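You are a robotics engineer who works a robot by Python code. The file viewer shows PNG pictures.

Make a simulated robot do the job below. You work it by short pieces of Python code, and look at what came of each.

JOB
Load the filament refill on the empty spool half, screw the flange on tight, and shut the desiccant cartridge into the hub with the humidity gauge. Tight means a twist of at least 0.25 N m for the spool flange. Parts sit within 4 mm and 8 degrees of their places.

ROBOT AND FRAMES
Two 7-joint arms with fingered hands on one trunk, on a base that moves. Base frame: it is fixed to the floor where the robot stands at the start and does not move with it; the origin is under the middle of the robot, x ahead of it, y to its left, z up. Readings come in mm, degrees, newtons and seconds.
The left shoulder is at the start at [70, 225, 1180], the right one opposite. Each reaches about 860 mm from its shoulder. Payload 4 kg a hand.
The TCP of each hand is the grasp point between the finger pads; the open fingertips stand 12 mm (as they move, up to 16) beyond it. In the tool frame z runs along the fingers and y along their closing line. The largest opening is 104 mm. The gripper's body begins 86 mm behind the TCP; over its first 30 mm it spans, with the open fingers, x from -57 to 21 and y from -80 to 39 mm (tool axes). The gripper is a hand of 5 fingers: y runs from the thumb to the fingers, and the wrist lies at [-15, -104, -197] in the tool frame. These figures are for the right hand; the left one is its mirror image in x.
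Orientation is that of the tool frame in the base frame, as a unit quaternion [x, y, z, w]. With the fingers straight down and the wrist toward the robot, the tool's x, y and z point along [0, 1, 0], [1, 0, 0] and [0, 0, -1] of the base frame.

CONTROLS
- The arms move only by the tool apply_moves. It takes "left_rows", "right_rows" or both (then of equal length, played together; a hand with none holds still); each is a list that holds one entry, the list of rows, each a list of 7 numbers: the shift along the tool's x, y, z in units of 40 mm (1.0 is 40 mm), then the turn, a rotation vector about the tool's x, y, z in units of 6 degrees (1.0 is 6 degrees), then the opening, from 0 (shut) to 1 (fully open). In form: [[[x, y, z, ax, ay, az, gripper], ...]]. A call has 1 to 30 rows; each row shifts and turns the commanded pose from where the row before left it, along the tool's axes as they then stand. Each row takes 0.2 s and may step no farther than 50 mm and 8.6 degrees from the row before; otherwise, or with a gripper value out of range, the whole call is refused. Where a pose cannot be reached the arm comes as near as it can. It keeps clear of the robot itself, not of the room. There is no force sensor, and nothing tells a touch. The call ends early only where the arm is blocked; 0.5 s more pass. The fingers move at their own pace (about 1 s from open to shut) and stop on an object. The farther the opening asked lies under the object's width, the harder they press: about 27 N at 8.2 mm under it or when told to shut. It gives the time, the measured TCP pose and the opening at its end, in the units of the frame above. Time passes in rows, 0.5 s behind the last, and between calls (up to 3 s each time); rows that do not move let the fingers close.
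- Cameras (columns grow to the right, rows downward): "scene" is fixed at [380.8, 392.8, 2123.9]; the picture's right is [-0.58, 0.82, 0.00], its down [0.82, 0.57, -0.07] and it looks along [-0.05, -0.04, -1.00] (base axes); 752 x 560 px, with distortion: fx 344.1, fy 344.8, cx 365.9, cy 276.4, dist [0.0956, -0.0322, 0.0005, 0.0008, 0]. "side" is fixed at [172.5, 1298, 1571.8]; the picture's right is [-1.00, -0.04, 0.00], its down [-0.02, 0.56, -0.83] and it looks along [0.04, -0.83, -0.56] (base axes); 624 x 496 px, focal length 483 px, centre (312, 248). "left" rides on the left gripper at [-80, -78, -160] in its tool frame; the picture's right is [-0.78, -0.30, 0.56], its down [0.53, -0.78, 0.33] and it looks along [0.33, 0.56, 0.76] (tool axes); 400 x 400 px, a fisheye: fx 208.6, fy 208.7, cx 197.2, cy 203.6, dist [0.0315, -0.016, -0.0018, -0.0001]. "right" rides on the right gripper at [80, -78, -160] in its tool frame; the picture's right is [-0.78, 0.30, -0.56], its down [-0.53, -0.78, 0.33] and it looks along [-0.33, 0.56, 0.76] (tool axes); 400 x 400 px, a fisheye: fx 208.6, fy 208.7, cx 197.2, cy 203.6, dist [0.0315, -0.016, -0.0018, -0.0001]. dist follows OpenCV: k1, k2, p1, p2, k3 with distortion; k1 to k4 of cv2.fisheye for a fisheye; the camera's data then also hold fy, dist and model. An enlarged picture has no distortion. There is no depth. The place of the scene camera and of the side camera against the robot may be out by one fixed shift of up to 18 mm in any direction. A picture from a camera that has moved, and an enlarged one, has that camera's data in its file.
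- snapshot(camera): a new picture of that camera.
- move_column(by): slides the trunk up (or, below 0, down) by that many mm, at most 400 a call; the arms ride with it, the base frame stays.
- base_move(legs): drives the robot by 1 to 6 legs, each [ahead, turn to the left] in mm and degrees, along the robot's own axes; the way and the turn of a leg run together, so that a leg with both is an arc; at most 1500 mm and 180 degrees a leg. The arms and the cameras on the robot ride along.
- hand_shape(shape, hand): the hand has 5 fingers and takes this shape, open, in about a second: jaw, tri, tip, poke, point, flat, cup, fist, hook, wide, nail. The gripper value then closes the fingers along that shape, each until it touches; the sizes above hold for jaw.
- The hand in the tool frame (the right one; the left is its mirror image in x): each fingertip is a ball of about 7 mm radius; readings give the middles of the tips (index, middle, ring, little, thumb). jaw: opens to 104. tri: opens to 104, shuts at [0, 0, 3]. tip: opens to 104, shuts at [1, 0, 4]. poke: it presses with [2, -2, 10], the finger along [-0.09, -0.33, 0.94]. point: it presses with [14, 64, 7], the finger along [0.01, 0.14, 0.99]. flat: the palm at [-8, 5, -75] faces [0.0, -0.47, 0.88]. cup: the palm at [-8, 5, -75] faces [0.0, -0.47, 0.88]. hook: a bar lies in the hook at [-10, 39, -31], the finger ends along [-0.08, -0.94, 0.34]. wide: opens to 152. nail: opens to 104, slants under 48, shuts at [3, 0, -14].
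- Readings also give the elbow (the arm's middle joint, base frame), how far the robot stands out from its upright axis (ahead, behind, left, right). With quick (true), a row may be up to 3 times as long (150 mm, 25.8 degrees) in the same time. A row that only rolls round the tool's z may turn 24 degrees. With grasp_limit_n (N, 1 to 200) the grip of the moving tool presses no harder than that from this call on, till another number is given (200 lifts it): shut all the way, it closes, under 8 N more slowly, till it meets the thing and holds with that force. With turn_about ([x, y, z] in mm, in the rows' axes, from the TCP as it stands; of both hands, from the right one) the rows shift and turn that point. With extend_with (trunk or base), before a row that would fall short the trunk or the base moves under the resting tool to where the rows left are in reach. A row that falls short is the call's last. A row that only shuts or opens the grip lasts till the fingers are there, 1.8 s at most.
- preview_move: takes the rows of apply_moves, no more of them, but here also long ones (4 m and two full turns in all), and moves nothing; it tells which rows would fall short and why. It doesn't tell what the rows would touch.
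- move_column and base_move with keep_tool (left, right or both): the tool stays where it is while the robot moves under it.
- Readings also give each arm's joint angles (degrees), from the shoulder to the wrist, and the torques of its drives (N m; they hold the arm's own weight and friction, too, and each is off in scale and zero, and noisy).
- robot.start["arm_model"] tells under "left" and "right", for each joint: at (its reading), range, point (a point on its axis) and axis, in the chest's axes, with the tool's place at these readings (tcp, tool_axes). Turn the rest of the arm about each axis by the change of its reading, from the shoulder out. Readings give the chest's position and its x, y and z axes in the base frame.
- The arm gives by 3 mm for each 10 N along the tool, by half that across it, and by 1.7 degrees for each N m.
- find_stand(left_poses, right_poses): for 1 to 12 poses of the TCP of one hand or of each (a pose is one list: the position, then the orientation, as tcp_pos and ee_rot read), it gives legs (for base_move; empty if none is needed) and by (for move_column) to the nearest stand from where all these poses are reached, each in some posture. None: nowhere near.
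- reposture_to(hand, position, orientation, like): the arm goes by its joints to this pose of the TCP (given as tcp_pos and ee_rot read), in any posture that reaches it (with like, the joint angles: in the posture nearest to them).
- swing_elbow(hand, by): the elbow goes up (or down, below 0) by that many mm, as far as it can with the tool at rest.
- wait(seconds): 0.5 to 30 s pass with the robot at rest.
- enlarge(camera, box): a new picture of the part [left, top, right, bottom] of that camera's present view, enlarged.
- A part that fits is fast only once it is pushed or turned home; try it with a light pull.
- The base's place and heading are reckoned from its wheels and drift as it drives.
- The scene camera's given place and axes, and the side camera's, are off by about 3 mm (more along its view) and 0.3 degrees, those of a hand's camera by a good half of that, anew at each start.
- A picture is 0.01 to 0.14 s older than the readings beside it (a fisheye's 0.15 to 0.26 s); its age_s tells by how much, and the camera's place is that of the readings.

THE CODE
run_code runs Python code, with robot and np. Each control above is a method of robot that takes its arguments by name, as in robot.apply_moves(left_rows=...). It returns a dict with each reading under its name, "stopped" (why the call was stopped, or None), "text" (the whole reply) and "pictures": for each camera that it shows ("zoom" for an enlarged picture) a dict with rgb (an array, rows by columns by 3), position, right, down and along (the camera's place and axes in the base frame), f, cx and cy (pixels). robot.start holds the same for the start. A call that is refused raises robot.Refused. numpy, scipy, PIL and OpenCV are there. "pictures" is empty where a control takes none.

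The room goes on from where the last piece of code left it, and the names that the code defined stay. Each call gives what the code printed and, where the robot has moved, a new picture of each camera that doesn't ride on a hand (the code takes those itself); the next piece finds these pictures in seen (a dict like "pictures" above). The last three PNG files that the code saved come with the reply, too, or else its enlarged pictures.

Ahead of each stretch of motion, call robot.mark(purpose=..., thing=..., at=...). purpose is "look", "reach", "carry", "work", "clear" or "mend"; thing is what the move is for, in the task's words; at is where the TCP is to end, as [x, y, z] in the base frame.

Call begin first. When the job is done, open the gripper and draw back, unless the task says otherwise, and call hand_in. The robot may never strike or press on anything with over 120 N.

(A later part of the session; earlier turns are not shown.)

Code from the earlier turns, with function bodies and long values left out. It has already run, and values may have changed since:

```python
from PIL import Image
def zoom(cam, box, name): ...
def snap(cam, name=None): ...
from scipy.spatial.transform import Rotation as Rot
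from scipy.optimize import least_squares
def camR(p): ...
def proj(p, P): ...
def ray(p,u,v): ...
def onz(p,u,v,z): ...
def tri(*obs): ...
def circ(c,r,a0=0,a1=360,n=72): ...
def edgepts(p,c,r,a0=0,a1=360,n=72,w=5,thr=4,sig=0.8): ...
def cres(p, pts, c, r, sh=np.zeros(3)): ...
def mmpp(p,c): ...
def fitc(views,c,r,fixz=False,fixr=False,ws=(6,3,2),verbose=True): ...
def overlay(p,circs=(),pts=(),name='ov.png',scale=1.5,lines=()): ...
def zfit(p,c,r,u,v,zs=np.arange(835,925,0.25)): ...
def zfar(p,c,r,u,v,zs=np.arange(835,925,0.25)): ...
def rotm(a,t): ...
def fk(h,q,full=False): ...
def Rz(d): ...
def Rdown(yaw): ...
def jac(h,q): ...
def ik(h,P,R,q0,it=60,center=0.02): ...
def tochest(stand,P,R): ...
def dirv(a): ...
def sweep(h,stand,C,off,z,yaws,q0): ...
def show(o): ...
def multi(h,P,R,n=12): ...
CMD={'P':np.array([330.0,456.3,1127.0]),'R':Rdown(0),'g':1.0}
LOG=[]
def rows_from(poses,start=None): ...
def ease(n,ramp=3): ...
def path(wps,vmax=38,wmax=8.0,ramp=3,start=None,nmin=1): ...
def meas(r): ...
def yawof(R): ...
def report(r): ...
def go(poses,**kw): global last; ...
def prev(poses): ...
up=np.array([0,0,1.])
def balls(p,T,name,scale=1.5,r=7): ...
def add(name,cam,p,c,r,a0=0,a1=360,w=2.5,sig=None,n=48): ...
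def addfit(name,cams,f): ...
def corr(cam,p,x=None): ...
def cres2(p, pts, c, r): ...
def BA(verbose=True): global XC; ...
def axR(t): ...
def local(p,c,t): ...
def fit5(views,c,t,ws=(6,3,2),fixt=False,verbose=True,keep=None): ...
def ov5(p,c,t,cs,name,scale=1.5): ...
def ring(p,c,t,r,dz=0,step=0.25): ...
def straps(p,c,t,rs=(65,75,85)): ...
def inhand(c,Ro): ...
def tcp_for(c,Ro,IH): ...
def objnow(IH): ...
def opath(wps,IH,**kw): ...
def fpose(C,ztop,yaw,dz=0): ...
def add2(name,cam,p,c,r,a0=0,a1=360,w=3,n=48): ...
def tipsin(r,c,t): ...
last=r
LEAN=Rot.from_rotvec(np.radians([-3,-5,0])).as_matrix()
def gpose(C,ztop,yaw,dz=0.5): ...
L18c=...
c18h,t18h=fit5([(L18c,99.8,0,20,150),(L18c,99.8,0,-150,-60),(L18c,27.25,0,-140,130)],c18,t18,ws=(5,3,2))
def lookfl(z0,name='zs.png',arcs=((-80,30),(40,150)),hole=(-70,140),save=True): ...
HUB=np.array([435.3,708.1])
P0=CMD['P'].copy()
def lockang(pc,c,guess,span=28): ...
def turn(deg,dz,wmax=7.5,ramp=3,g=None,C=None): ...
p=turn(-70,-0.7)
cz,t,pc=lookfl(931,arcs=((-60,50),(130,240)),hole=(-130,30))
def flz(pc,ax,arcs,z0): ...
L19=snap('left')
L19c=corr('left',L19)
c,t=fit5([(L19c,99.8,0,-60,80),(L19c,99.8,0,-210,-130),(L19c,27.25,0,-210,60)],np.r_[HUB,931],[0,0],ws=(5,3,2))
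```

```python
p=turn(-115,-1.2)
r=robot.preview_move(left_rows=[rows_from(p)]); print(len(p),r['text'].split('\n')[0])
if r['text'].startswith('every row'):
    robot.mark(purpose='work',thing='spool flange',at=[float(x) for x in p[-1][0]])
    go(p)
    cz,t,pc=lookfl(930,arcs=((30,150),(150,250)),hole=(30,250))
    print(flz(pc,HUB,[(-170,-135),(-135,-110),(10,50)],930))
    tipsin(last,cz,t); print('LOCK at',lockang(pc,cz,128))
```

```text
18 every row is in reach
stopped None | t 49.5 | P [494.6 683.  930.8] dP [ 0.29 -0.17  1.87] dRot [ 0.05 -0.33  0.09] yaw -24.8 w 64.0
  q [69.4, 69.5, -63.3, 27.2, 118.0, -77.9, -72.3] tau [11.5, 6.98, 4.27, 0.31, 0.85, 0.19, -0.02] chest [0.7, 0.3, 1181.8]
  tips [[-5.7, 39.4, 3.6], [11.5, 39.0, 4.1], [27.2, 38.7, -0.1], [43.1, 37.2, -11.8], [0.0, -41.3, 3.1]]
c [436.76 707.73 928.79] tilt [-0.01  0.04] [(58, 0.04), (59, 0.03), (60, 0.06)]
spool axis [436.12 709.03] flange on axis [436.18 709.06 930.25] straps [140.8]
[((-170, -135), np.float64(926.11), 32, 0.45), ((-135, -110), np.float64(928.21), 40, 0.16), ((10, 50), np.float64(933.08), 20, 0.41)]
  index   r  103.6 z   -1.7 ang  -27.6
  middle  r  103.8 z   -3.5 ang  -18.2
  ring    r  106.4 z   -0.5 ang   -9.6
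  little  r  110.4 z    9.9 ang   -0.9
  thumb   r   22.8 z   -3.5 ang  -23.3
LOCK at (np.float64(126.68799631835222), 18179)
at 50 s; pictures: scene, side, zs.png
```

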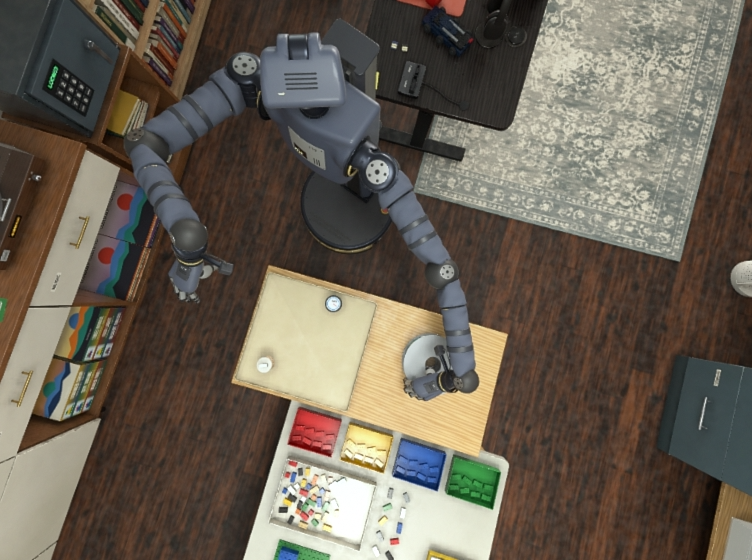

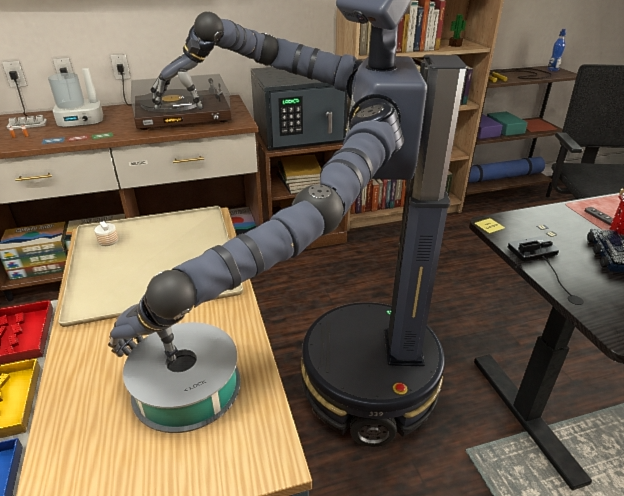

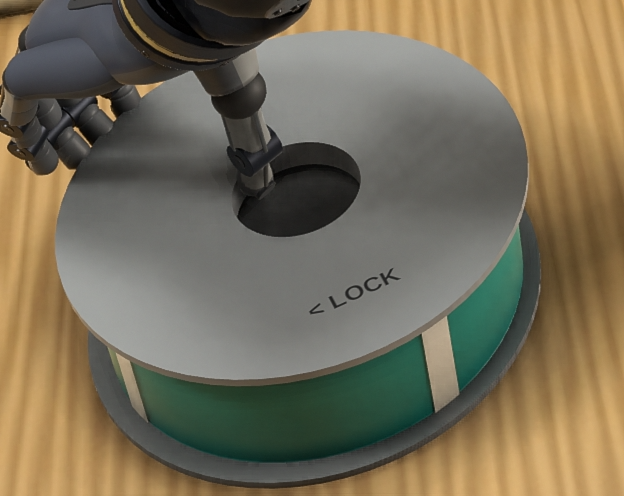

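```python
HUB=np.array([436.1,709.0])
def backto(yaw1,ztop,g=.88,dz=0.6):
    """open, then swing back round the rim to the grip pose at yaw1"""
    y0=yawof(CMD['R']@LEAN.T); n=1; deg=(yaw1-y0)%360
    while (np.diff(np.r_[0,ease(n,2)])*deg).max()>8.3: n+=1
    Pa,Ra=gpose(HUB,ztop,y0,dz); eP=CMD['P']-Pa; eR=Rot.from_matrix(Ra.T@CMD['R']).as_rotvec()
    out=[(CMD['P'],CMD['R'],g)]
    for s in ease(n,2):
        P,R=gpose(HUB,ztop,y0+deg*s,dz); k=max(0,1-4*s)
        out.append((P+k*eP,R@Rot.from_rotvec(k*eR).as_matrix(),g))
    return out
p=backto(165,930.25)
st2=[(*gpose(HUB,929,y),0) for y in (120,70,20,-30)]
r=robot.preview_move(left_rows=[rows_from(p+st2)]); print(len(p),r['text'].split('\n')[0])
if r['text'].startswith('every row'):
    robot.mark(purpose='reach',thing='spool flange',at=[float(x) for x in p[-1][0]])
    go(p)
    cz,t,pc=lookfl(930)
    tipsin(last,cz,t); print('LOCK at',lockang(pc,cz,127,20))
```

```text
26 every row is in reach
stopped None | t 55.9 | P [374.3 724.5 931.6] dP [-0.11  0.01  0.75] dRot [ 0.16 -0.07  0.02] yaw 165.16 w 90.8
  q [69.1, 69.2, -67.7, 48.1, 53.2, -115.5, 138.3] tau [11.12, 7.15, 4.9, -1.0, -0.5, -0.41, -0.07] chest [0.9, -0.1, 1179.6]
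  tips [[-6.1, 53.2, 3.8], [10.7, 53.3, 3.8], [27.5, 53.3, 1.6], [42.9, 52.3, -16.9], [-0.5, -53.7, 2.9]]
c [436.8  707.83 928.9 ] tilt [ 0.02 -0.01] [(59, 0.05), (59, 0.03), (60, 0.06)]
spool axis [436.11 709.03] flange on axis [436.25 709.09 930.28] straps [140.8]
  index   r  117.3 z    0.9 ang  162.5
  middle  r  117.8 z   -0.6 ang  170.7
  ring    r  120.6 z    0.0 ang  178.7
  little  r  123.9 z   17.0 ang -173.4
  thumb   r   10.4 z   -4.3 ang  166.3
LOCK at (np.float64(127.2344226518092), 20846)
at 56 s; pictures: scene, side, zs.png
```

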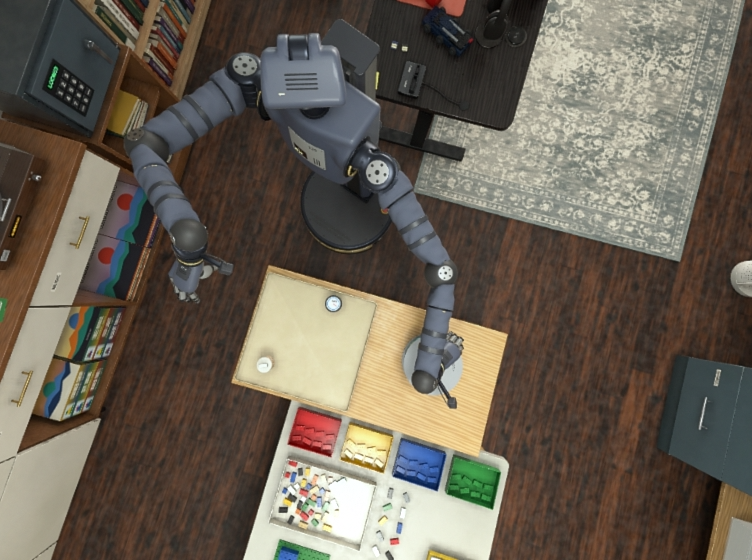

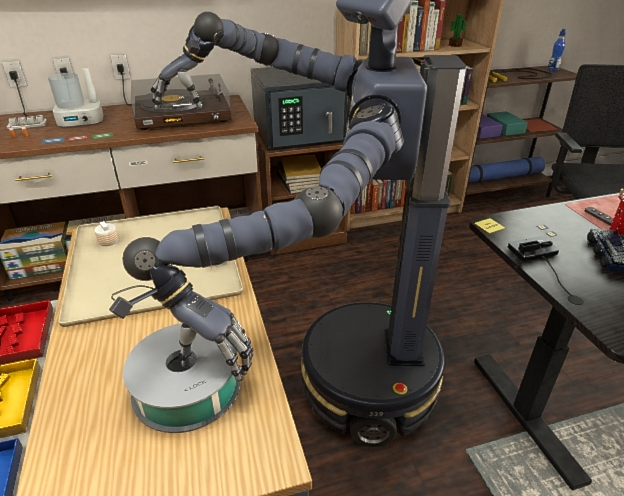

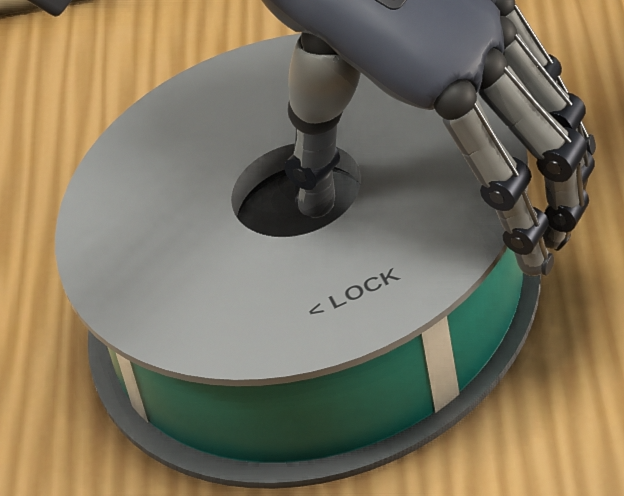

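```python
Pg=CMD['P']-1.5*up; Rg=CMD['R']
robot.mark(purpose='work',thing='spool flange',at=[float(x) for x in gpose(HUB,928,-27)[0]])
go([(Pg,Rg,.8),(Pg,Rg,0.0)],grasp_limit_n=10)
tipsin(last,cz,[0,0])
p=turn(-192,-2.4,wmax=8.2)
r=robot.preview_move(left_rows=[rows_from(p)]); print(len(p),r['text'].split('\n')[0])
if r['text'].startswith('every row'):
    go(p)
    cz,t,pc=lookfl(928,arcs=((30,150),(150,250)),hole=(30,250))
    tipsin(last,cz,t)
    zt20=zoom('scene',[392,322,476,402],'zt20.png')
```

```text
stopped None | t 57.8 | P [373.9 723.9 929.6] dP [-0.51 -0.59  0.25] dRot [ 0.15 -0.07 -0.14] yaw 165.0 w 68.7
  q [68.8, 69.2, -67.7, 48.2, 53.3, -115.2, 138.3] tau [11.35, 6.63, 4.88, -0.8, -0.52, -0.48, -0.05] chest [0.6, 0.1, 1179.6]
  tips [[-5.5, 41.1, 4.9], [10.7, 42.2, 3.4], [27.7, 38.5, 0.6], [43.2, 40.0, -11.6], [-0.3, -41.4, 3.7]]
  index   r  105.4 z   -2.9 ang  162.8
  middle  r  107.1 z   -2.8 ang  171.5
  ring    r  106.8 z   -1.8 ang -179.0
  little  r  113.3 z    9.0 ang -171.1
  thumb   r   22.9 z   -6.5 ang  168.0
27 every row is in reach
stopped None | t 63.6 | P [493.4 680.4 927.8] dP [ 0.18 -0.62  0.85] dRot [-0.08  0.15 -0.02] yaw -26.88 w 67.3
  q [70.2, 68.0, -63.7, 23.4, 120.0, -80.2, -76.1] tau [12.86, 5.12, 4.49, 0.57, 1.28, 0.08, 0.06] chest [-0.7, 1.4, 1180.6]
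  tips [[-5.8, 39.7, 3.8], [12.1, 41.5, 3.9], [28.2, 36.0, 0.4], [42.2, 37.7, -12.4], [-0.3, -41.4, 3.7]]
c [436.96 707.77 926.7 ] tilt [0.   0.04] [(59, 0.05), (59, 0.01), (60, 0.05)]
spool axis [436.32 709.04] flange on axis [436.4  709.07 928.13] straps [140.7]
  index   r  103.8 z   -1.5 ang  -30.1
  middle  r  106.2 z   -3.1 ang  -20.4
  ring    r  103.8 z   -1.4 ang  -11.1
  little  r  109.9 z   10.2 ang   -3.7
  thumb   r   22.7 z   -6.1 ang  -28.0
zt20.png (561, 752, 3) {'position': array([ 380.8,  392.8, 2123.9]), 'right': array([-0.58,  0.82,  0.  ]), 'down': array([ 0.82,  0.57, -0.07]), 'along': array([-0.05, -0.04, -1.  ]), 'f': 2449.8, 'cx': -103.0, 'cy': -320.5, 'age_s': 0.038}
at 64 s; pictures: scene, side, zs.png, zt20.png
```

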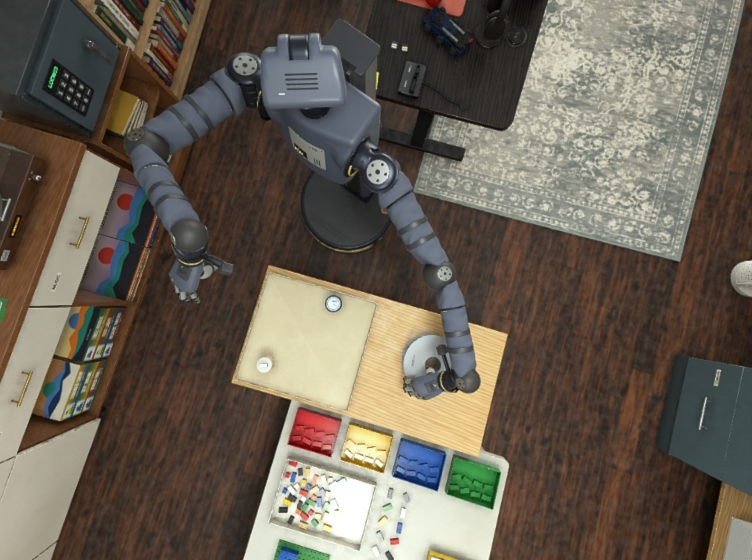

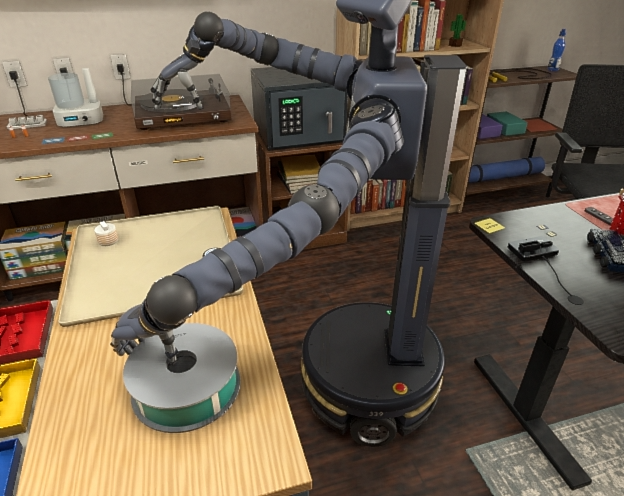

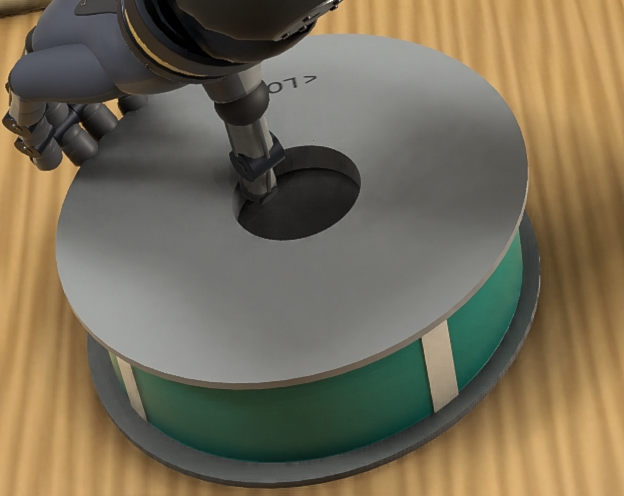

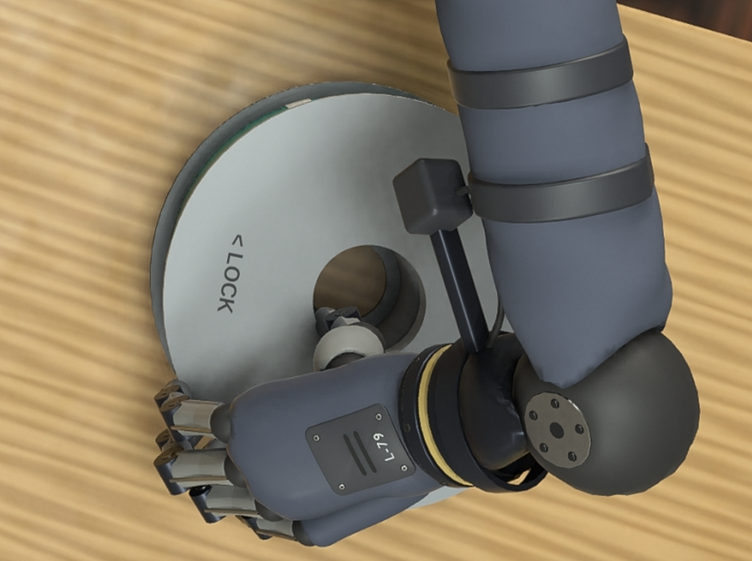

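```python
def wristM(r,off=np.zeros(3)):
    q=np.array(r['left_joint angles']); P,R,pts,ax=fk('left',q,True)
    A=ax[4:7]; tau=np.array(r['left_joint torques'])[4:7]-off
    w=np.linalg.inv(A)[2]
    return w@tau,w
for i,(c_,r) in enumerate(LOG):
    m,w=wristM(r); print(i,r['time_s'],'yaw',round(yawof(c_['R'])),'g',round(c_['g'],2),'Mz',round(m,2),'w',w,'tau',r['left_joint torques'][4:])
```

```text
0 4.0 yaw 88 g 0.76 Mz -0.1 w [-0.11 -0.59  0.78] tau [-0.67, 0.26, -0.03]
1 6.4 yaw 88 g 0.0 Mz -0.09 w [-0.08 -0.59  0.79] tau [-0.82, 0.25, -0.01]
2 8.6 yaw 88 g 0.0 Mz -0.15 w [-0.1  -0.6   0.78] tau [-1.02, 0.44, 0.02]
3 14.7 yaw -41 g 0.0 Mz 0.05 w [-0.04  0.53  0.84] tau [1.0, -0.06, 0.14]
4 17.1 yaw -40 g 0.0 Mz -0.06 w [-0.06  0.49  0.86] tau [0.92, -0.02, 0.01]
5 19.2 yaw -40 g 0.0 Mz -0.01 w [-0.06  0.49  0.87] tau [0.91, -0.04, 0.07]
6 21.2 yaw -40 g 0.72 Mz 0.02 w [-0.05  0.49  0.87] tau [0.72, 0.24, -0.07]
7 24.6 yaw 45 g 0.9 Mz -0.22 w [-0.25 -0.56  0.73] tau [-0.52, 0.49, -0.1]
8 26.2 yaw 45 g 0.86 Mz -0.16 w [-0.22 -0.56  0.75] tau [-0.68, 0.45, -0.07]
9 28.3 yaw 45 g 0.0 Mz -0.16 w [-0.22 -0.56  0.75] tau [-0.64, 0.47, -0.05]
10 29.6 yaw 45 g 0.0 Mz -0.13 w [-0.24 -0.56  0.73] tau [-0.7, 0.47, -0.05]
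11 32.0 yaw 45 g 0.86 Mz -0.14 w [-0.22 -0.56  0.75] tau [-0.66, 0.43, -0.06]
12 33.2 yaw 45 g 0.82 Mz -0.15 w [-0.29 -0.58  0.72] tau [-0.62, 0.53, -0.03]
13 35.1 yaw 45 g 0.0 Mz -0.24 w [-0.29 -0.58  0.72] tau [-0.5, 0.47, -0.15]
14 36.3 yaw 45 g 0.0 Mz -0.15 w [-0.3  -0.58  0.7 ] tau [-0.66, 0.48, -0.1]
15 40.7 yaw 160 g 0.0 Mz -0.03 w [ 0.43 -0.5   0.95] tau [-0.47, -0.39, -0.03]
16 42.1 yaw 160 g 0.0 Mz -0.08 w [ 0.41 -0.49  0.94] tau [-0.74, -0.42, 0.02]
17 42.9 yaw 160 g 0.0 Mz -0.02 w [ 0.41 -0.49  0.94] tau [-0.36, -0.3, -0.02]
18 45.6 yaw 90 g 0.0 Mz -0.11 w [-0.16 -0.6   0.84] tau [-0.89, 0.28, -0.1]
19 49.5 yaw -25 g 0.0 Mz -0.0 w [-0.12  0.61  0.81] tau [0.85, 0.19, -0.02]
20 55.9 yaw 165 g 0.88 Mz -0.1 w [ 0.46 -0.49  0.96] tau [-0.5, -0.41, -0.07]
21 57.8 yaw 165 g 0.0 Mz -0.05 w [ 0.46 -0.49  0.96] tau [-0.52, -0.48, -0.05]
22 63.6 yaw -27 g 0.0 Mz 0.01 w [-0.07  0.64  0.77] tau [1.28, 0.08, 0.06]
at 64 s; pictures: none, as the robot has not moved
```

```python
Wm=np.array([wristM(r)[1] for c_,r in LOG]); Mm=np.array([wristM(r)[0] for c_,r in LOG])
OFF=np.linalg.lstsq(Wm,Mm,rcond=None)[0]; print('offsets',OFF,'rms',np.std(Mm-Wm@OFF))
HUB=np.array([436.3,709.0])
p=backto(120,928.1,dz=-0.3)
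st2=[(*gpose(HUB,927,y),0) for y in (70,20,-25)]
r=robot.preview_move(left_rows=[rows_from(p+st2)]); print(len(p),r['text'].split('\n')[0])
if r['text'].startswith('every row'):
    robot.mark(purpose='reach',thing='spool flange',at=[float(x) for x in p[-1][0]])
    p[-1]=(p[-1][0],p[-1][1],.84)
    go(p+[(p[-1][0],p[-1][1],0.0)],grasp_limit_n=16)
    tipsin(last,cz,[0,0]); print('twist',-wristM(last,OFF)[0])
    p=turn(-76,-1.5,wmax=7.5)
    robot.mark(purpose='work',thing='spool flange',at=[float(x) for x in p[-1][0]])
    go(p); print('twist',-wristM(last,OFF)[0])
    cz,t,pc=lookfl(927.4,arcs=((90,150),(150,250)),hole=(90,220))
    tipsin(last,cz,t)
    L21=snap('left'); Image.fromarray(L21['rgb']).resize((800,800),Image.LANCZOS).save('L21.png')
```

```text
offsets [ 0.16  0.12 -0.06] rms 0.03339273823608165
21 every row is in reach
stopped None | t 70.3 | P [404.3 763.  927.7] dP [ 0.67 -0.58 -0.1 ] dRot [-0.07  0.03 -0.06] yaw 120.06 w 65.6
  q [66.7, 79.7, -72.6, 64.7, 49.0, -90.2, 108.5] tau [9.3, 6.88, 6.46, -0.91, -0.71, 0.03, 0.0] chest [-0.6, 1.0, 1180.9]
  tips [[-5.6, 40.5, 4.0], [10.2, 40.5, 3.5], [27.5, 39.8, -0.2], [41.7, 35.3, -9.7], [-0.3, -41.4, 3.7]]
  index   r  103.5 z   -1.8 ang  117.2
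  middle  r  104.0 z   -2.7 ang  125.9
  ring    r  106.4 z   -0.6 ang  135.4
  little  r  106.8 z    7.4 ang  143.9
  thumb   r   21.6 z   -6.2 ang  120.4
twist -0.002755875914247506
stopped None | t 73.2 | P [482.5 753.1 928.2] dP [ 1.14 -0.8   1.9 ] dRot [0.3  0.16 0.28] yaw 44.39 w 64.9
  q [60.4, 86.6, -70.3, 63.4, 78.6, -41.9, 29.2] tau [8.61, 9.9, 7.68, -1.48, -0.27, 1.43, -0.06] chest [0.1, 0.3, 1180.6]
  tips [[-5.1, 39.7, 4.2], [11.5, 38.2, 4.1], [26.2, 36.7, -0.5], [42.2, 36.2, -11.8], [-1.1, -40.7, 3.7]]
twist -0.07437849286237094
c [437.83 706.93 924.51] tilt [-0.12  0.02] [(60, 0.05), (59, 0.03), (56, 0.07)]
spool axis [436.49 709.3 ] flange on axis [436.74 709.41 927.25] straps [51.3, 140.3]
  index   r  103.3 z   -0.5 ang   40.9
  middle  r  102.2 z   -1.8 ang   50.2
  ring    r  103.2 z    1.5 ang   58.6
  little  r  107.6 z   11.4 ang   67.5
  thumb   r   22.9 z   -4.8 ang   38.9
at 73 s; pictures: scene, side, zs.png, L21.png
```

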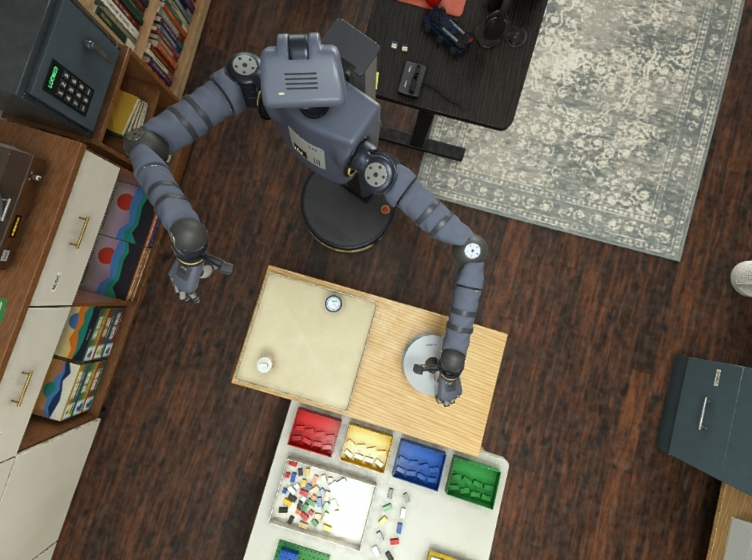

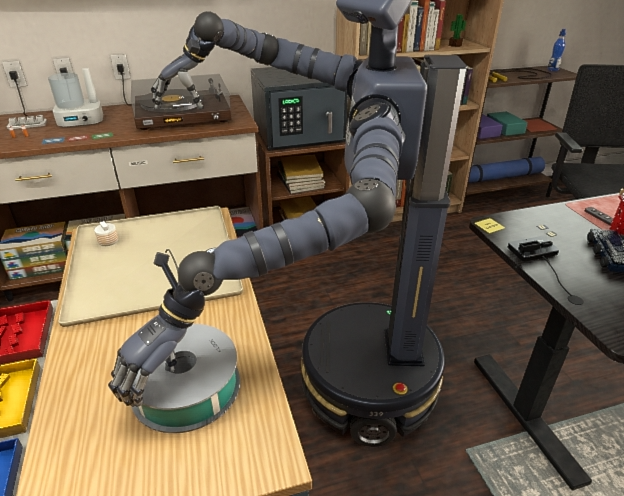

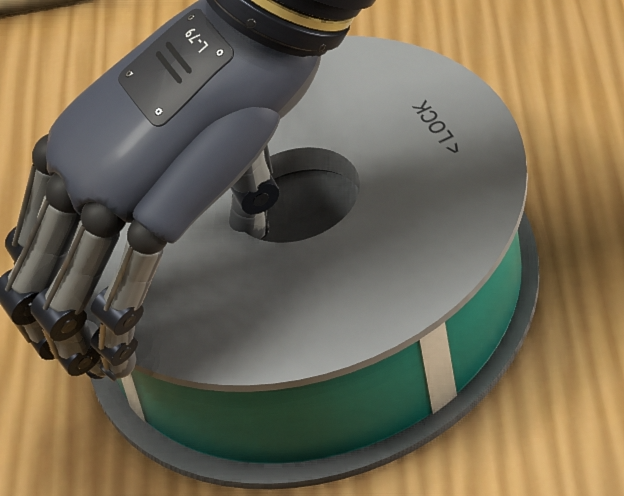

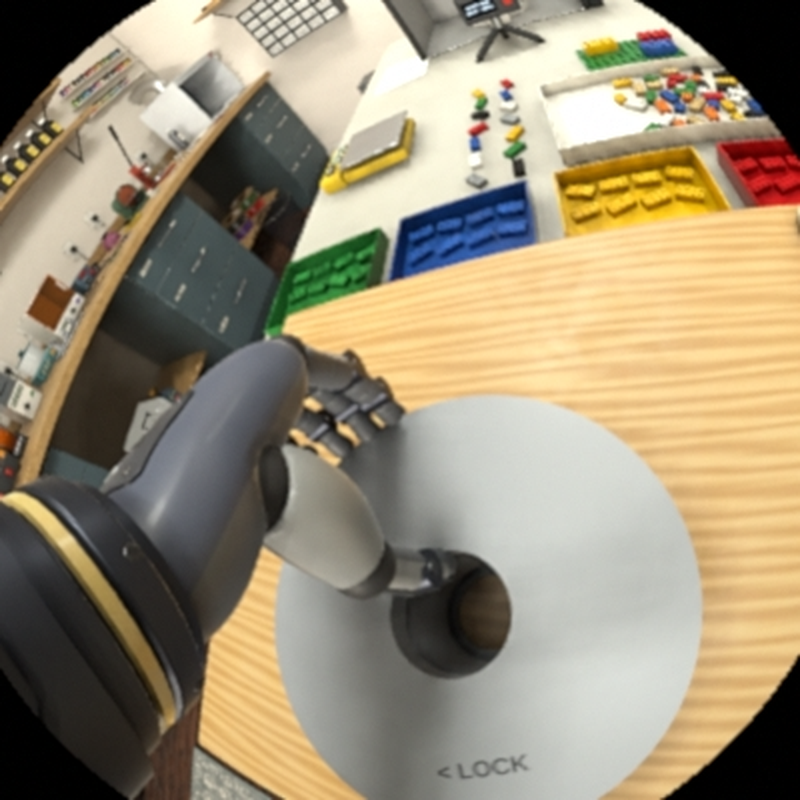

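```python
HUB=np.array([436.5,709.3])
def wrench(r,base):
    # least-squares wrench on the flange about the hub from torque changes is too coarse; give the wrist's vertical moment
    return -wristM(r,OFF)[0]
la0=lockang(pc,cz,-143,20); print('LOCK',la0)
p=turn(-12,0,wmax=3.5,ramp=2)
robot.mark(purpose='work',thing='spool flange',at=[float(x) for x in p[-1][0]])
go(p); print('twist',-wristM(last,OFF)[0])
cz,t,pc=lookfl(927.3,arcs=((90,150),(150,250)),hole=(90,220))
tipsin(last,cz,t); print('LOCK',lockang(pc,cz,-152,22))
```

```text
LOCK (np.float64(-144.48452046175828), 20257)
stopped None | t 74.8 | P [491.7 744.  927.2] dP [2.05 0.4  0.9 ] dRot [0.28 0.22 0.05] yaw 32.17 w 64.1
  q [59.7, 85.2, -68.6, 58.9, 93.1, -41.0, 6.2] tau [9.15, 10.5, 7.76, -1.47, 0.08, 1.75, -0.05] chest [0.0, 0.3, 1180.6]
  tips [[-4.9, 38.5, 4.3], [9.7, 37.9, 3.5], [27.5, 37.6, 0.4], [42.2, 36.2, -11.8], [-1.1, -40.7, 3.7]]
twist -0.11864523617881181
c [438.55 707.63 924.4 ] tilt [-0.14  0.05] [(60, 0.04), (58, 0.03), (60, 0.05)]
spool axis [437.47 710.04] flange on axis [437.49 710.05 927.08] straps [140.3]
  index   r  102.8 z   -1.6 ang   29.2
  middle  r  102.5 z   -2.0 ang   37.4
  ring    r  105.2 z   -0.3 ang   47.2
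  little  r  108.5 z   10.6 ang   55.4
  thumb   r   23.6 z   -5.5 ang   28.5
LOCK (np.float64(-162.38725709012073), 52444)
at 75 s; pictures: scene, side, zs.png
```

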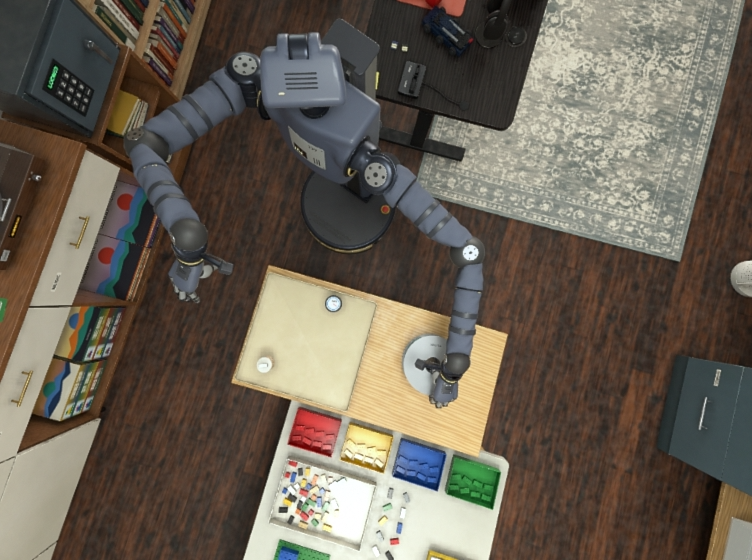

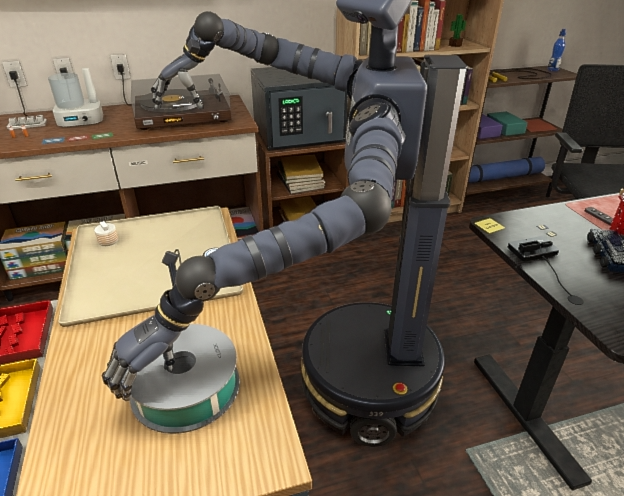

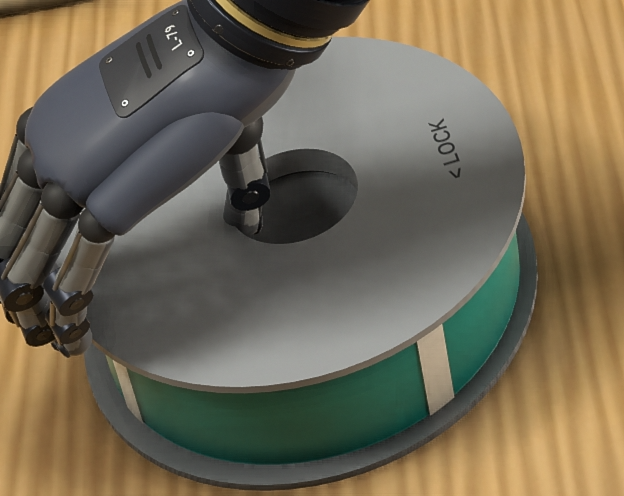

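```python
for k in range(3):
    p=turn(-19,-0.2,wmax=5,ramp=2)
    r=robot.preview_move(left_rows=[rows_from(p)])
    if not r['text'].startswith('every row'): print(r['text']); break
    robot.mark(purpose='work',thing='spool flange',at=[float(x) for x in p[-1][0]])
    go(p); tw=-wristM(last,OFF)[0]; print('twist',tw)
    cz,t,pc=lookfl(926.8,arcs=((70,150),(150,250)),hole=(70,220),name=f'zs_{k}.png')
    a,v=ring(pc,np.r_[cz[:2],890],[0,0],91.1,step=0.1); m=(v[:,0]>0.8*v[:,1])&(v[:,0]>70)&(a>105)&(a<165); sa=np.median(a[m]); print('strap',sa)
    if tw>0.3 or sa<138.5: break
```

```text
stopped None | t 76.5 | P [499.2 725.  927.5] dP [1.28 0.57 1.4 ] dRot [ 0.15  0.24 -0.  ] yaw 13.12 w 63.9
  q [58.6, 81.8, -64.2, 51.1, 111.2, -47.7, -26.4] tau [9.07, 9.73, 6.93, -1.3, 0.51, 0.93, -0.15] chest [0.1, 0.4, 1180.6]
  tips [[-5.1, 40.4, 4.5], [9.5, 38.6, 3.7], [27.5, 37.6, 0.4], [42.2, 36.2, -11.8], [-1.1, -40.7, 3.7]]
twist 0.06956992616459844
c [438.38 708.07 924.71] tilt [-0.09  0.09] [(60, 0.04), (60, 0.03), (60, 0.06)]
spool axis [437.5  710.02] flange on axis [437.52 710.03 926.88] straps [140.3]
strap 140.34999999998178
stopped None | t 78.0 | P [500.6 703.9 927.9] dP [1.1  0.29 2.  ] dRot [0.05 0.06 0.07] yaw -5.8 w 63.8
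  q [60.4, 75.8, -59.2, 39.4, 118.2, -62.1, -52.2] tau [10.73, 8.92, 5.98, -0.59, 0.7, 0.94, -0.22] chest [-0.2, 0.1, 1180.6]
  tips [[-6.2, 40.0, 4.9], [9.5, 38.6, 3.7], [27.5, 37.6, 0.4], [42.2, 36.2, -11.8], [-1.1, -40.7, 3.7]]
twist -0.11620709086292498
c [438.48 708.15 924.52] tilt [-0.06  0.08] [(60, 0.05), (58, 0.03), (60, 0.06)]
spool axis [437.62 710.06] flange on axis [437.64 710.07 926.64] straps [140.4]
strap 140.3999999999818
stopped None | t 79.4 | P [494.7 683.2 927.7] dP [ 0.49 -0.21  2.  ] dRot [-0.   -0.1   0.06] yaw -24.81 w 63.8
  q [67.7, 67.6, -57.2, 23.2, 115.6, -79.5, -74.6] tau [11.37, 6.34, 3.31, 0.39, 0.8, 0.4, -0.23] chest [0.0, -0.0, 1180.6]
  tips [[-6.2, 40.0, 4.9], [9.5, 38.6, 3.7], [27.5, 37.6, 0.4], [42.2, 36.2, -11.8], [-1.1, -40.7, 3.7]]
twist 0.008171966749750209
c [436.73 712.79 930.32] tilt [-0.4  -2.39] [(32, 0.23), (56, 0.14), (59, 0.1)]
spool axis [437.64 710.07] flange on axis [437.88 710.18 927.43] straps [140.3]
strap 140.4999999999818
at 79 s; pictures: scene, side, zs_0.png, zs_1.png, zs_2.png
```

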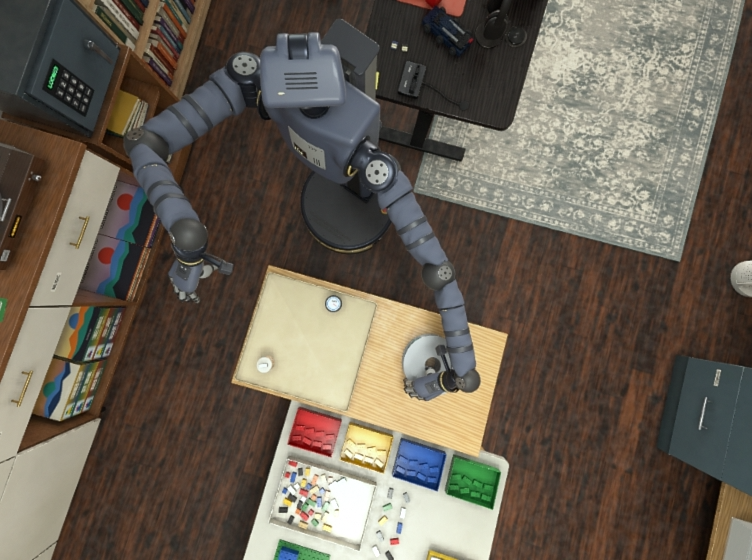

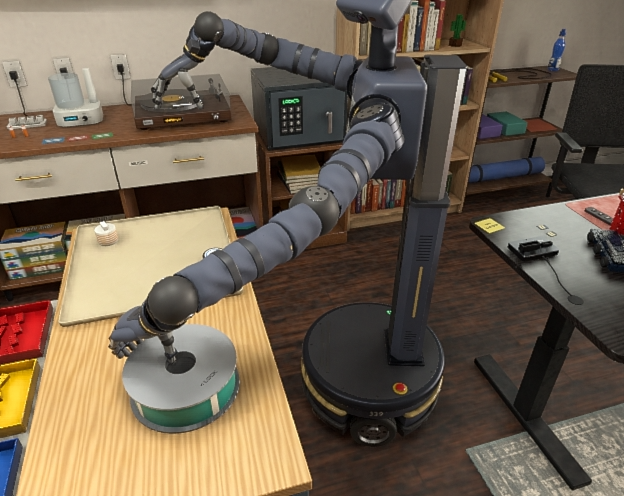

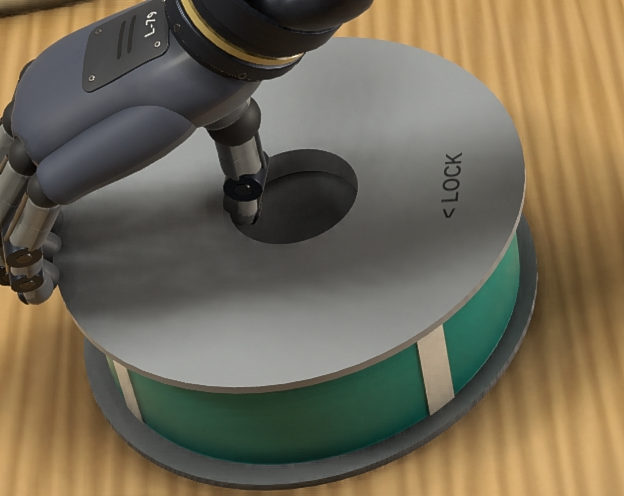

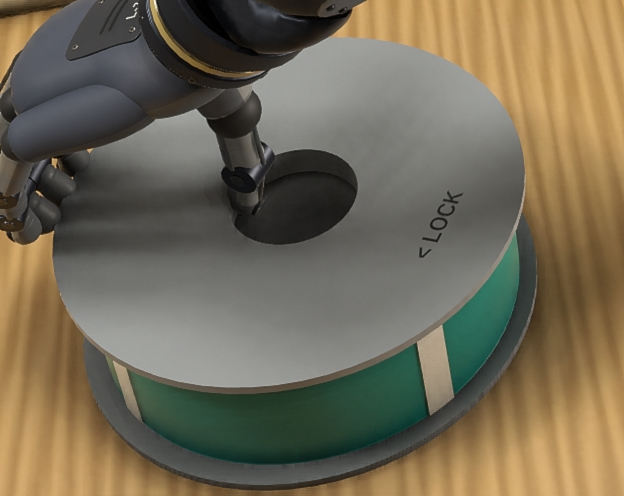

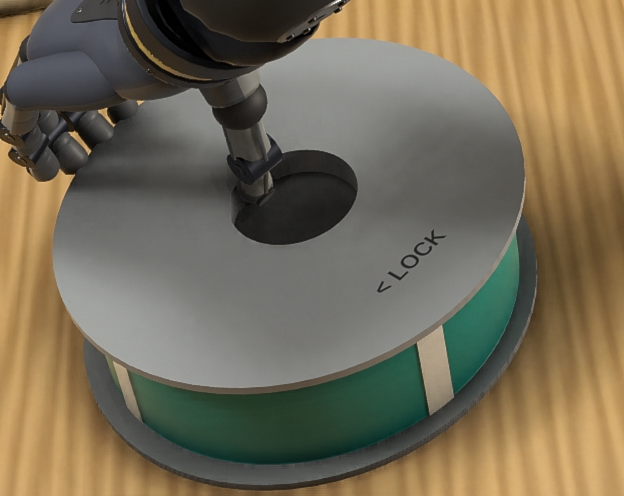

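```python
HUB=np.array([437.6,710.05])
p=backto(85,926.45,dz=-0.3)
st2=[(*gpose(HUB,926,y),0) for y in (50,20,-22)]
r=robot.preview_move(left_rows=[rows_from(p+st2)]); print(len(p),r['text'].split('\n')[0])
if r['text'].startswith('every row'):
    robot.mark(purpose='reach',thing='spool flange',at=[float(x) for x in p[-1][0]])
    p[-1]=(p[-1][0],p[-1][1],.84)
    go(p+[(p[-1][0],p[-1][1],0.0)],grasp_limit_n=16)
    tipsin(last,np.r_[HUB,926.45],[0,0]); print('twist',-wristM(last,OFF)[0])
    p=turn(-22,-1.0,wmax=5,ramp=2)
    robot.mark(purpose='work',thing='spool flange',at=[float(x) for x in p[-1][0]])
    go(p); print('twist',-wristM(last,OFF)[0])
    cz,t,pc=lookfl(926.3,arcs=((110,150),(150,245),(-55,-10)),hole=(130,220))
    zt22=zoom('scene',[392,322,476,402],'zt22.png')
```

```text
16 every row is in reach
stopped None | t 85.5 | P [443.5 773.2 924.8] dP [ 1.35 -0.3  -1.35] dRot [-0.14 -0.02 -0.06] yaw 85.08 w 66.3
  q [55.0, 84.7, -63.0, 68.4, 51.3, -65.6, 81.0] tau [8.5, 11.59, 7.24, -1.06, -0.77, 0.48, -0.02] chest [0.2, 0.6, 1180.6]
  tips [[-6.2, 40.0, 4.9], [12.2, 38.9, 3.7], [27.5, 37.6, 0.4], [43.0, 36.2, -12.1], [-0.1, -41.0, 2.6]]
  index   r  103.8 z   -4.0 ang   81.2
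  middle  r  103.1 z   -4.5 ang   91.4
  ring    r  104.6 z   -2.6 ang  100.0
  little  r  108.3 z    8.4 ang  108.7
  thumb   r   22.6 z   -6.3 ang   83.1
twist -0.004761080358489452
stopped None | t 87.2 | P [465.2 767.  925.4] dP [-0.38 -0.17  0.25] dRot [0.03 0.29 0.15] yaw 63.27 w 63.5
  q [53.2, 86.3, -62.5, 66.5, 61.6, -50.6, 57.4] tau [8.35, 11.92, 7.6, -1.41, -0.57, 0.98, -0.05] chest [0.3, 0.3, 1180.6]
  tips [[-5.0, 38.8, 3.9], [11.4, 38.3, 3.6], [28.3, 35.5, 0.4], [43.0, 36.2, -12.1], [-0.9, -42.6, 2.5]]
twist 0.014284646125994182
c [438.72 707.56 923.66] tilt [-0.11 -0.22] [(60, 0.04), (48, 0.07), (24, 0.06), (57, 0.03)]
spool axis [437.65 710.12] flange on axis [437.61 710.1  926.47] straps [140.3]
zt22.png (561, 752, 3) {'position': array([ 380.8,  392.8, 2123.9]), 'right': array([-0.58,  0.82,  0.  ]), 'down': array([ 0.82,  0.57, -0.07]), 'along': array([-0.05, -0.04, -1.  ]), 'f': 2449.8, 'cx': -103.0, 'cy': -320.5, 'age_s': 0.035}
at 87 s; pictures: scene, side, zs.png, zt22.png
```

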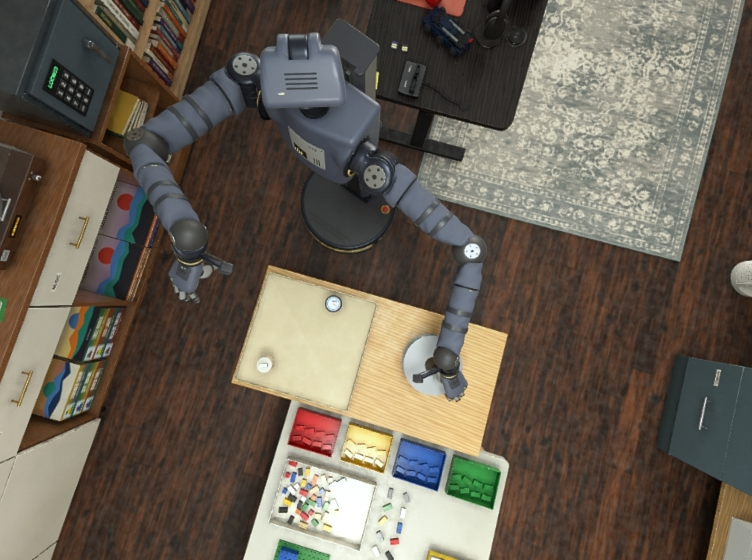

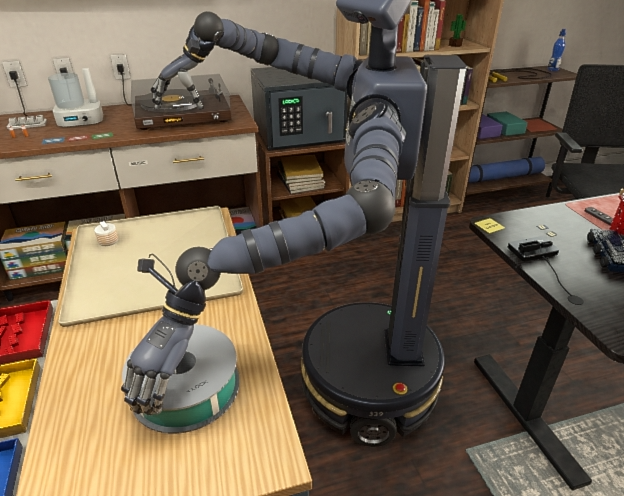

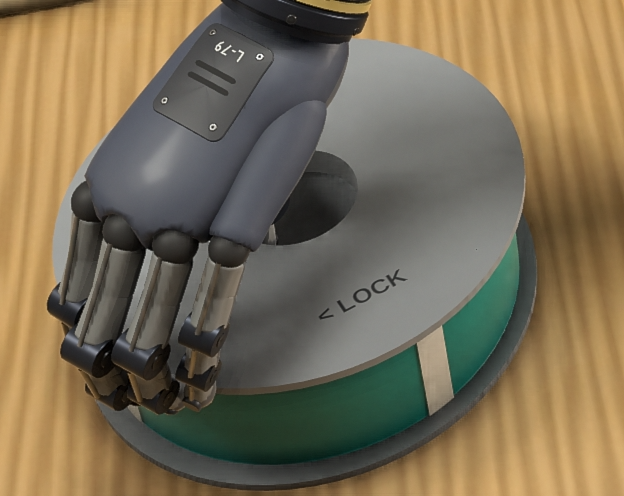

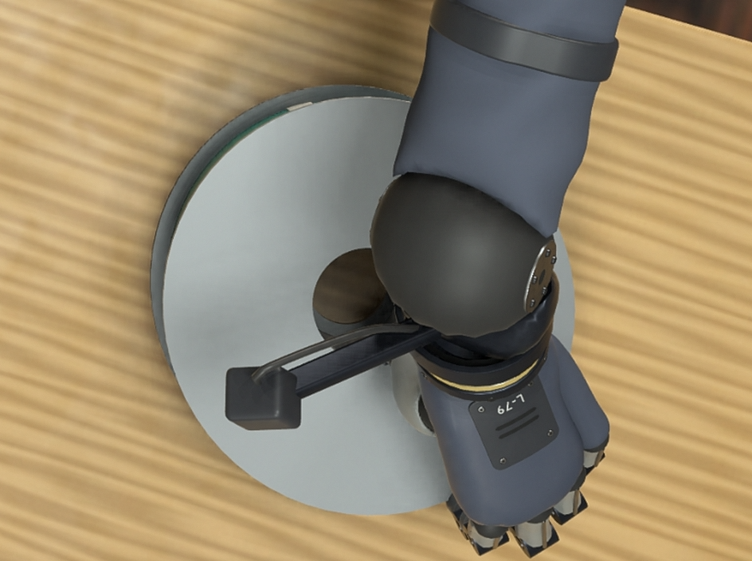

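```python
def strapang(pc,ax,lo=100,hi=165):
    a,v=ring(pc,np.r_[ax[:2],890],[0,0],91.1,step=0.1); m=(v[:,0]>0.8*v[:,1])&(v[:,0]>70)&(a>lo)&(a<hi); return float(np.median(a[m]))
for k in range(6):
    p=turn(-14,-0.1,wmax=5,ramp=2)
    r=robot.preview_move(left_rows=[rows_from(p)])
    if not r['text'].startswith('every row'): print(r['text']); break
    robot.mark(purpose='work',thing='spool flange',at=[float(x) for x in p[-1][0]])
    go(p); tw=-wristM(last,OFF)[0]; print('twist',tw)
    cz,t,pc=lookfl(926.2,arcs=((100,150),(150,245)),hole=(120,220),name=f'zs_{k}.png')
    sa=strapang(pc,cz); print('strap',sa)
    if tw>0.2 or sa<139.3: break
```

```text
stopped None | t 88.6 | P [478.4 758.7 927.6] dP [-0.17 -0.01  2.55] dRot [0.33 0.   0.12] yaw 49.24 w 57.0
  q [52.5, 86.5, -61.7, 64.0, 73.1, -43.6, 37.0] tau [8.11, 10.75, 6.68, -1.3, -0.07, 0.77, -0.05] chest [0.2, 0.4, 1180.6]
  tips [[-6.1, 35.7, 3.7], [11.9, 34.8, 4.3], [27.9, 32.9, 0.2], [43.5, 32.4, -11.8], [0.3, -38.1, 2.6]]
twist -0.0007680514308736443
c [438.79 711.85 929.01] tilt [-0.41 -2.73] [(25, 0.49), (56, 0.15), (56, 0.07)]
spool axis [439.27 710.49] flange on axis [439.37 710.53 927.55] straps [139.5]
strap 139.59999999998183
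stopped None | t 89.8 | P [487.5 749.8 933.6] dP [-1.62  2.45  8.65] dRot [ 1.08 -0.85  0.35] yaw 35.45 w 30.9
  q [52.0, 85.7, -59.9, 60.3, 88.0, -40.5, 12.4] tau [4.06, 5.48, 4.13, 1.21, 1.2, -0.37, 0.06] chest [-1.3, -0.4, 1181.3]
  tips [[-6.0, 15.2, 1.9], [11.9, 23.2, 1.8], [27.2, 25.5, -1.1], [42.7, 19.7, -12.0], [-0.7, -20.1, 1.9]]
twist 0.8362047101410256
c [ 412.77  793.93 1010.73] tilt [7.05 5.87] [(44, 0.2), (18, 0.17), (32, 0.12)]
spool axis [436.99 709.3 ] flange on axis [449.32 715.01 921.89] straps [131.7]
strap 141.19999999998174
at 90 s; pictures: scene, side, zs_0.png, zs_1.png
```

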